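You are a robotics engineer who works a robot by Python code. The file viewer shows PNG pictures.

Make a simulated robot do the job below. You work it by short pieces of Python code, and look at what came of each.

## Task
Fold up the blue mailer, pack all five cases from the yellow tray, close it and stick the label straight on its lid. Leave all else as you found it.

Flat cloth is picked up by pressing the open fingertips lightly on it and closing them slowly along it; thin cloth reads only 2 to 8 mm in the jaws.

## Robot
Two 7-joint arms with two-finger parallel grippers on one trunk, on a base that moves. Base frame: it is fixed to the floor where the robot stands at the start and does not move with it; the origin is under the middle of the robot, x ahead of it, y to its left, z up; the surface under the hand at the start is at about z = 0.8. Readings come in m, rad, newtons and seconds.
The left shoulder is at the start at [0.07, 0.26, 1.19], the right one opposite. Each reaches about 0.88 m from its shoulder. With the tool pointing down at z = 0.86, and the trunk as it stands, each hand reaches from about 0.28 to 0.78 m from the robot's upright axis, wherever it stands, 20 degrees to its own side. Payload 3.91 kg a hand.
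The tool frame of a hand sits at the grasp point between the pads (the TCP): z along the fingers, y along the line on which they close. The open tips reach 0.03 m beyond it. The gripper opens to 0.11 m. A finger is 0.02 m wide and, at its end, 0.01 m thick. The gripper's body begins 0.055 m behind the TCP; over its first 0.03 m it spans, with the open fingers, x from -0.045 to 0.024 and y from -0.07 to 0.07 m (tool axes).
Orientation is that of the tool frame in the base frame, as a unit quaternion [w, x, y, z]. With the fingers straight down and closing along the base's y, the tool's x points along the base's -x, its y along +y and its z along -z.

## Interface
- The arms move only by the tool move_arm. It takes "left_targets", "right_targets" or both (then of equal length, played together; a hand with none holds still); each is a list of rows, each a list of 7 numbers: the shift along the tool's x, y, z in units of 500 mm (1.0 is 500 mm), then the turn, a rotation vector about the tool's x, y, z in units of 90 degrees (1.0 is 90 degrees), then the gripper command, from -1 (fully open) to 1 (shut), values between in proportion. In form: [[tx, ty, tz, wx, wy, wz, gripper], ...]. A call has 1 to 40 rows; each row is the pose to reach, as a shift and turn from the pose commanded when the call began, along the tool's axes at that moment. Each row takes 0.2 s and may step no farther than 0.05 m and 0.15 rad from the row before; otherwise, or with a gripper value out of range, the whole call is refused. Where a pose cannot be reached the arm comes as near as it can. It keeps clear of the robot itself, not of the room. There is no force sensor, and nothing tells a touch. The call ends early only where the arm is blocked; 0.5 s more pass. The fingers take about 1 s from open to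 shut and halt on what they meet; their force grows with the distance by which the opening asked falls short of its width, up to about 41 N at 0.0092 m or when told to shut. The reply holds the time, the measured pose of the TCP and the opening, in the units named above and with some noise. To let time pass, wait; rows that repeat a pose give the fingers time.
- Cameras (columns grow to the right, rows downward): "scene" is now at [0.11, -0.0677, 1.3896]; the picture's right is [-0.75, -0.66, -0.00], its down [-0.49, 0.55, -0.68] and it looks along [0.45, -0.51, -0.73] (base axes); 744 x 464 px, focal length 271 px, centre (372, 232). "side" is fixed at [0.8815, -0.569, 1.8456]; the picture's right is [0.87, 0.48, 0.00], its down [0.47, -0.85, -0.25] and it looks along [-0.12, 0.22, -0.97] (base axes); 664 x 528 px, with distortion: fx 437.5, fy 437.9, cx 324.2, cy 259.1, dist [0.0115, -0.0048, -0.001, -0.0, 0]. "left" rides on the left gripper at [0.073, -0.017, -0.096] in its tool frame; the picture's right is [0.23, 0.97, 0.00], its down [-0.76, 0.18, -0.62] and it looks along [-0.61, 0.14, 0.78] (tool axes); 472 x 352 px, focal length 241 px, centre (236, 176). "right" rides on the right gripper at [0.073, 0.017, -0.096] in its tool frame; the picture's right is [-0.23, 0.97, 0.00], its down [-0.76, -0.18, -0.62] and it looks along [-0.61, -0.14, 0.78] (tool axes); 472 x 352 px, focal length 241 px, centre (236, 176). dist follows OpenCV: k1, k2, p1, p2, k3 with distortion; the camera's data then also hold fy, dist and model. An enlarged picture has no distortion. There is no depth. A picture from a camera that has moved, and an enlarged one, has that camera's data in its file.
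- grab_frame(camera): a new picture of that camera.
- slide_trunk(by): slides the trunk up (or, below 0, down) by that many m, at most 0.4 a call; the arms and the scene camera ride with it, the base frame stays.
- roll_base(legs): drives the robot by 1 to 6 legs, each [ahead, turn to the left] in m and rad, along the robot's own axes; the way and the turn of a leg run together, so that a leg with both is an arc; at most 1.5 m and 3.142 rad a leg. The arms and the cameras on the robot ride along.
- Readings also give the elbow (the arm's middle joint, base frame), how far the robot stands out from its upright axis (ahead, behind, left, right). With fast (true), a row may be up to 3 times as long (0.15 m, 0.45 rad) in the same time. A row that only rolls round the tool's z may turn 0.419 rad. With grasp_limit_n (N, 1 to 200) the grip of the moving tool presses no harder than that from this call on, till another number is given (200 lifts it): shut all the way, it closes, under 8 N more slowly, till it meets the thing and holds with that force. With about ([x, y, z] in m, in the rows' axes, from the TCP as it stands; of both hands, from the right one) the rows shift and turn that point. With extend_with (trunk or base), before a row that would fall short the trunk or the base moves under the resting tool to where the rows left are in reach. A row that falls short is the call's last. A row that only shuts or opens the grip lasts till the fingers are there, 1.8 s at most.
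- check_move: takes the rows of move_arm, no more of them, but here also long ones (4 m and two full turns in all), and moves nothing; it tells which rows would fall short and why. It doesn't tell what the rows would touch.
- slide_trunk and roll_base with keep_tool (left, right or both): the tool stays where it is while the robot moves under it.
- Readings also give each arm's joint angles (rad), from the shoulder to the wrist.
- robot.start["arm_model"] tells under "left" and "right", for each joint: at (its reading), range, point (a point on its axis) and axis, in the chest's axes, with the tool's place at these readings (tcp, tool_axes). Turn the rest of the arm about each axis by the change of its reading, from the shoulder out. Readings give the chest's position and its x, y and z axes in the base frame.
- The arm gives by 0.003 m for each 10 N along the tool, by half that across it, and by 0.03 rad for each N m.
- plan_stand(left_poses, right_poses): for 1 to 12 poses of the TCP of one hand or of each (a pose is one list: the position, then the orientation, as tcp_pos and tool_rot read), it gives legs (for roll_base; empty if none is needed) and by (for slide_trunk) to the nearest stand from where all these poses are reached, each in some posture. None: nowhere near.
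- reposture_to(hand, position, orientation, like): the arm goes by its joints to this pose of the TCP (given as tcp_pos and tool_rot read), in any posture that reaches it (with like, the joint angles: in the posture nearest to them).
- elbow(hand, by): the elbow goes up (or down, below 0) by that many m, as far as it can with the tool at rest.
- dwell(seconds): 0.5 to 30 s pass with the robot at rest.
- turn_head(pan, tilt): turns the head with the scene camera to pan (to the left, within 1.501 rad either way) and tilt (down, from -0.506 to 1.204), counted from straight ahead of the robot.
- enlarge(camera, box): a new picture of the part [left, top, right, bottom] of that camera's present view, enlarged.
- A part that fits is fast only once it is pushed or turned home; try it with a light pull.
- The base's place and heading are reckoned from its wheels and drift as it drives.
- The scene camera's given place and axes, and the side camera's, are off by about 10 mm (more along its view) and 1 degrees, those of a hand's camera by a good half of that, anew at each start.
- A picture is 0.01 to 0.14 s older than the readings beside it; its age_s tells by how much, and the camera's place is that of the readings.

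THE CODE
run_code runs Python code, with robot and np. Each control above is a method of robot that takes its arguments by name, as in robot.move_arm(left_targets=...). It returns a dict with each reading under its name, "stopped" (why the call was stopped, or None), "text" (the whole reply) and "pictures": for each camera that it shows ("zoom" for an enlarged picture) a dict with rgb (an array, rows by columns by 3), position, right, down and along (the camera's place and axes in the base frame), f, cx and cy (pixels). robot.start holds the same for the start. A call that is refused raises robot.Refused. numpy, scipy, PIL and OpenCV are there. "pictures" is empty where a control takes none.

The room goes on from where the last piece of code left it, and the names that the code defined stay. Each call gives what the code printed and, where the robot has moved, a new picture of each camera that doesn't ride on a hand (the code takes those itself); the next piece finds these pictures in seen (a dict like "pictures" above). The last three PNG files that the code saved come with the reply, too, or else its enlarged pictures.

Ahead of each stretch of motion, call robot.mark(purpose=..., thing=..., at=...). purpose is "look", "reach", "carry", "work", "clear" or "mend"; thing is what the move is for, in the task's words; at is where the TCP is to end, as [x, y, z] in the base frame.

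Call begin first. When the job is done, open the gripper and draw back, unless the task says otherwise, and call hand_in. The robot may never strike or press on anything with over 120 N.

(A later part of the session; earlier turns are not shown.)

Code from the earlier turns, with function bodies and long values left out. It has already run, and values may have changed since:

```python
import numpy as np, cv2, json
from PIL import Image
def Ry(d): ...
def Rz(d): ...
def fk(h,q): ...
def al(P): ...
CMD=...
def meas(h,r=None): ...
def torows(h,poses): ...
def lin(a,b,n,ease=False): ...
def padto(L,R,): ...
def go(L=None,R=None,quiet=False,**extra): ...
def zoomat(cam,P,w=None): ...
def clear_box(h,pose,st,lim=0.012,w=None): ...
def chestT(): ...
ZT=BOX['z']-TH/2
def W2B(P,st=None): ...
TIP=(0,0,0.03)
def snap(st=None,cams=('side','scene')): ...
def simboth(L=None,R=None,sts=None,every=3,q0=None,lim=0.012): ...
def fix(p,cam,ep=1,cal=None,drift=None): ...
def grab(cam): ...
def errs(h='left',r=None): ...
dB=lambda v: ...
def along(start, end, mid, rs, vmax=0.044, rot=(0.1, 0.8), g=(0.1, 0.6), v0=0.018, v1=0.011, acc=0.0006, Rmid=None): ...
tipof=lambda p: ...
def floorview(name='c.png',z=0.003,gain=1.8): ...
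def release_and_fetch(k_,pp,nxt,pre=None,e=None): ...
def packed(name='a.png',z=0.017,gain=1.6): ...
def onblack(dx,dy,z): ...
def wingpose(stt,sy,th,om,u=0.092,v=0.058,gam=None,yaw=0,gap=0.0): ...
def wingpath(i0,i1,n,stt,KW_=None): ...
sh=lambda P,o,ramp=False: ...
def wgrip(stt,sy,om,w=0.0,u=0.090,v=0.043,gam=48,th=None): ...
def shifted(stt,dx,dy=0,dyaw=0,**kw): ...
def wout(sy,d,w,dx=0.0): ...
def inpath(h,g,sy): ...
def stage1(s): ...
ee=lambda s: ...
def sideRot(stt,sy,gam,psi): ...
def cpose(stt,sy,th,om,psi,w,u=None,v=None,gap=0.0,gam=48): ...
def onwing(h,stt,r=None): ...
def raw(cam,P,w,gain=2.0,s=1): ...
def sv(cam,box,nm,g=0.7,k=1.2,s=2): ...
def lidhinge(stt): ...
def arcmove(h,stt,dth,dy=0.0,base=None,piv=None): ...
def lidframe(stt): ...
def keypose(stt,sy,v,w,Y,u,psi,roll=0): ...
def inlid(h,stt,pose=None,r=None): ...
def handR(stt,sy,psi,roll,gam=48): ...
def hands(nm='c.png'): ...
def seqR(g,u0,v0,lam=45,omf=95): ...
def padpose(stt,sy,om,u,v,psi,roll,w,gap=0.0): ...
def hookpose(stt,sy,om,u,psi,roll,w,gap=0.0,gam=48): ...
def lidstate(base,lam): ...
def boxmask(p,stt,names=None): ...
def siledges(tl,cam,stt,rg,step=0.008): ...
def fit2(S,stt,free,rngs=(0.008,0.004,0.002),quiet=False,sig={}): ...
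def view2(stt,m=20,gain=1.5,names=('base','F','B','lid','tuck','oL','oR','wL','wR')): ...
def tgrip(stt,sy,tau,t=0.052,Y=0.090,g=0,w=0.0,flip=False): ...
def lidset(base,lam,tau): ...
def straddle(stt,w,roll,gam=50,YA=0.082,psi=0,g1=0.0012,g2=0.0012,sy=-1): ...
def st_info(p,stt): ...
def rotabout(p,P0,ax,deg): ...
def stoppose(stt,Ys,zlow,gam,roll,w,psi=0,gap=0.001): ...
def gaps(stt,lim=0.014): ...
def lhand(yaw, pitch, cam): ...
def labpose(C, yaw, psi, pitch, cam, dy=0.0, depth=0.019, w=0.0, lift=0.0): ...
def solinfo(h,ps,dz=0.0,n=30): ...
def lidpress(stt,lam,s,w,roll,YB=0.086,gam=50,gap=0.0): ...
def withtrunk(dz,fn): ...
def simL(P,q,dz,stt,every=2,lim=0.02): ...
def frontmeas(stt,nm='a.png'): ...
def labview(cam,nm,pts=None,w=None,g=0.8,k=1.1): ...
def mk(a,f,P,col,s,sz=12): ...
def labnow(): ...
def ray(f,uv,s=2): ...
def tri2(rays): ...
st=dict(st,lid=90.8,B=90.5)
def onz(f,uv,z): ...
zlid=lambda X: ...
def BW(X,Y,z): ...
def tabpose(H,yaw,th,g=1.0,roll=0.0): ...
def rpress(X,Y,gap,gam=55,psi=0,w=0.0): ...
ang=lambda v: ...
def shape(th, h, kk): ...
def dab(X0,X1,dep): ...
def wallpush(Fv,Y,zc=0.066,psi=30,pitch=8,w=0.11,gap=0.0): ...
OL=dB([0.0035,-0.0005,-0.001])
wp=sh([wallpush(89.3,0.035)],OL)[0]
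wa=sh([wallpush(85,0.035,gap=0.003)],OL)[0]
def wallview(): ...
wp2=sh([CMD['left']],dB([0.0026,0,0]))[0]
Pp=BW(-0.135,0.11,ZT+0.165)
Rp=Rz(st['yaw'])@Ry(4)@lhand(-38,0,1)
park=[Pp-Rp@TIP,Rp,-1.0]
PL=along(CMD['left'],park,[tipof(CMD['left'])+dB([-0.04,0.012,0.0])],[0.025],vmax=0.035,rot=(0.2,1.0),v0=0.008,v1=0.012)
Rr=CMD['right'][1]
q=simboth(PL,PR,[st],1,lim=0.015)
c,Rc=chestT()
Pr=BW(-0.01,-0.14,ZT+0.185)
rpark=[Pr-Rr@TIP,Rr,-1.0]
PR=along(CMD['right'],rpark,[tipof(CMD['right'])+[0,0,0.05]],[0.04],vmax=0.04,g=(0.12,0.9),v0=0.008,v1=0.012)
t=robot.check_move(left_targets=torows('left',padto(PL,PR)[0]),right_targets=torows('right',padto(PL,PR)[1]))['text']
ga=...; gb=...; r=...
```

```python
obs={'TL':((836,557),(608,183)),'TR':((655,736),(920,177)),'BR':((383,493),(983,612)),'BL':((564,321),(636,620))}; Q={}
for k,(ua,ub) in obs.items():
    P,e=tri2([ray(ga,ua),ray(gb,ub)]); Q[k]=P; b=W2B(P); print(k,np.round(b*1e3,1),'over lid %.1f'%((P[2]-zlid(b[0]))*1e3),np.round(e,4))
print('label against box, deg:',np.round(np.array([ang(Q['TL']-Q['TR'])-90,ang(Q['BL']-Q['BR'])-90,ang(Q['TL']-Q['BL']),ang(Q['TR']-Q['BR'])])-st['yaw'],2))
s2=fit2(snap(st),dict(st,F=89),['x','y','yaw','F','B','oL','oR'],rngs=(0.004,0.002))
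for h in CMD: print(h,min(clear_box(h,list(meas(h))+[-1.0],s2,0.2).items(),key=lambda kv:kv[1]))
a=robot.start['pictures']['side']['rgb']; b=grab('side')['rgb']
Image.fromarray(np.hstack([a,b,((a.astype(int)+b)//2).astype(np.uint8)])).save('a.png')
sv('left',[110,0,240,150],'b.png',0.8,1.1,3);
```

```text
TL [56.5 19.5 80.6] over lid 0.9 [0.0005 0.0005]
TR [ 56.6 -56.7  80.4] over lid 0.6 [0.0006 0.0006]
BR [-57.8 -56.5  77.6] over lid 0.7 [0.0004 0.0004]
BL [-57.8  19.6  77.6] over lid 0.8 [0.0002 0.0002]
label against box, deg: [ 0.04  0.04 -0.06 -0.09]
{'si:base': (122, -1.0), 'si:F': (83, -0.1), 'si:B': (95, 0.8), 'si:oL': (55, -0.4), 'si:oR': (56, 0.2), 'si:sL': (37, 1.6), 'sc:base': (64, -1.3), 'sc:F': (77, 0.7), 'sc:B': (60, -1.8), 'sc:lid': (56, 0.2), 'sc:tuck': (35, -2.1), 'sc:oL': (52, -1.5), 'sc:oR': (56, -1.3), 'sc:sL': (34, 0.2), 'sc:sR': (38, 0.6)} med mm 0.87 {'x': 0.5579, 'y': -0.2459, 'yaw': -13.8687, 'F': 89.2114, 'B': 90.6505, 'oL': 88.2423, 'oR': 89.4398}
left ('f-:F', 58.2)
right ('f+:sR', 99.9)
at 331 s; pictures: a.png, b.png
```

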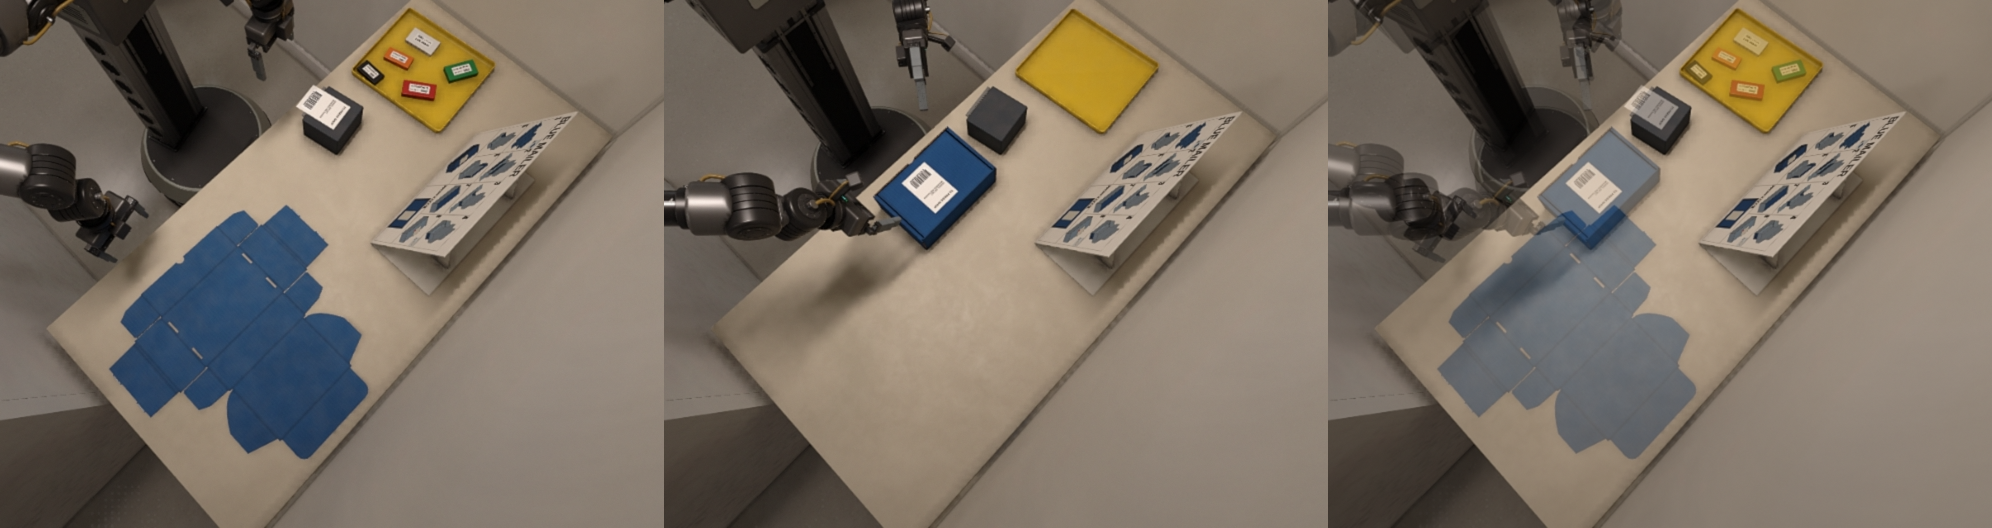

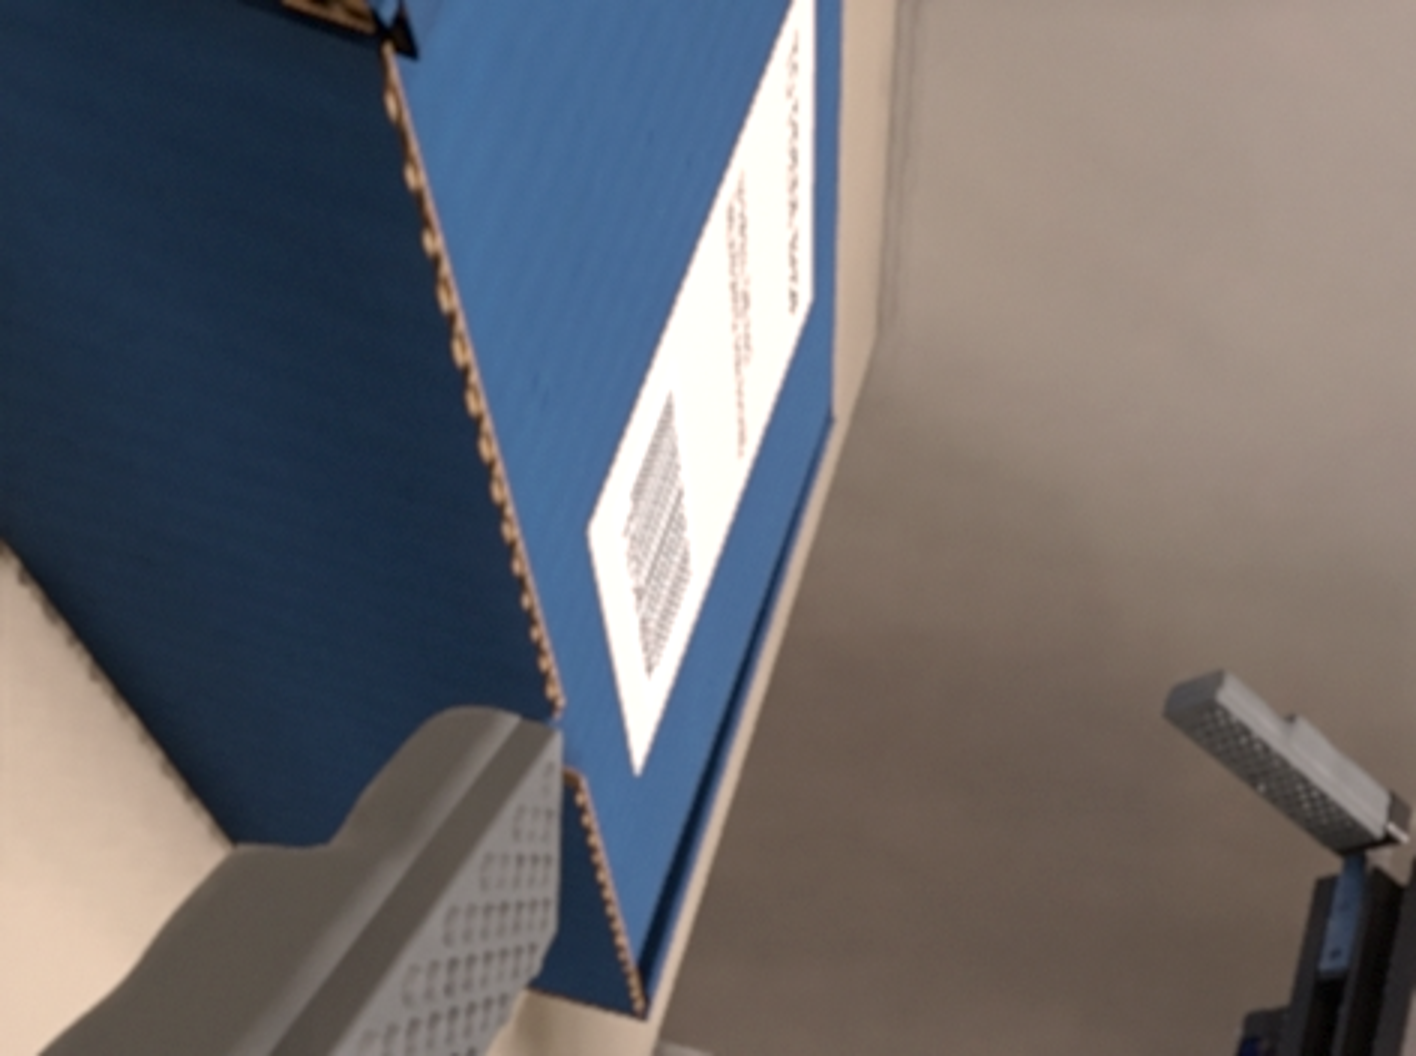

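Request:
hand_in()

```text
Handed in.
```

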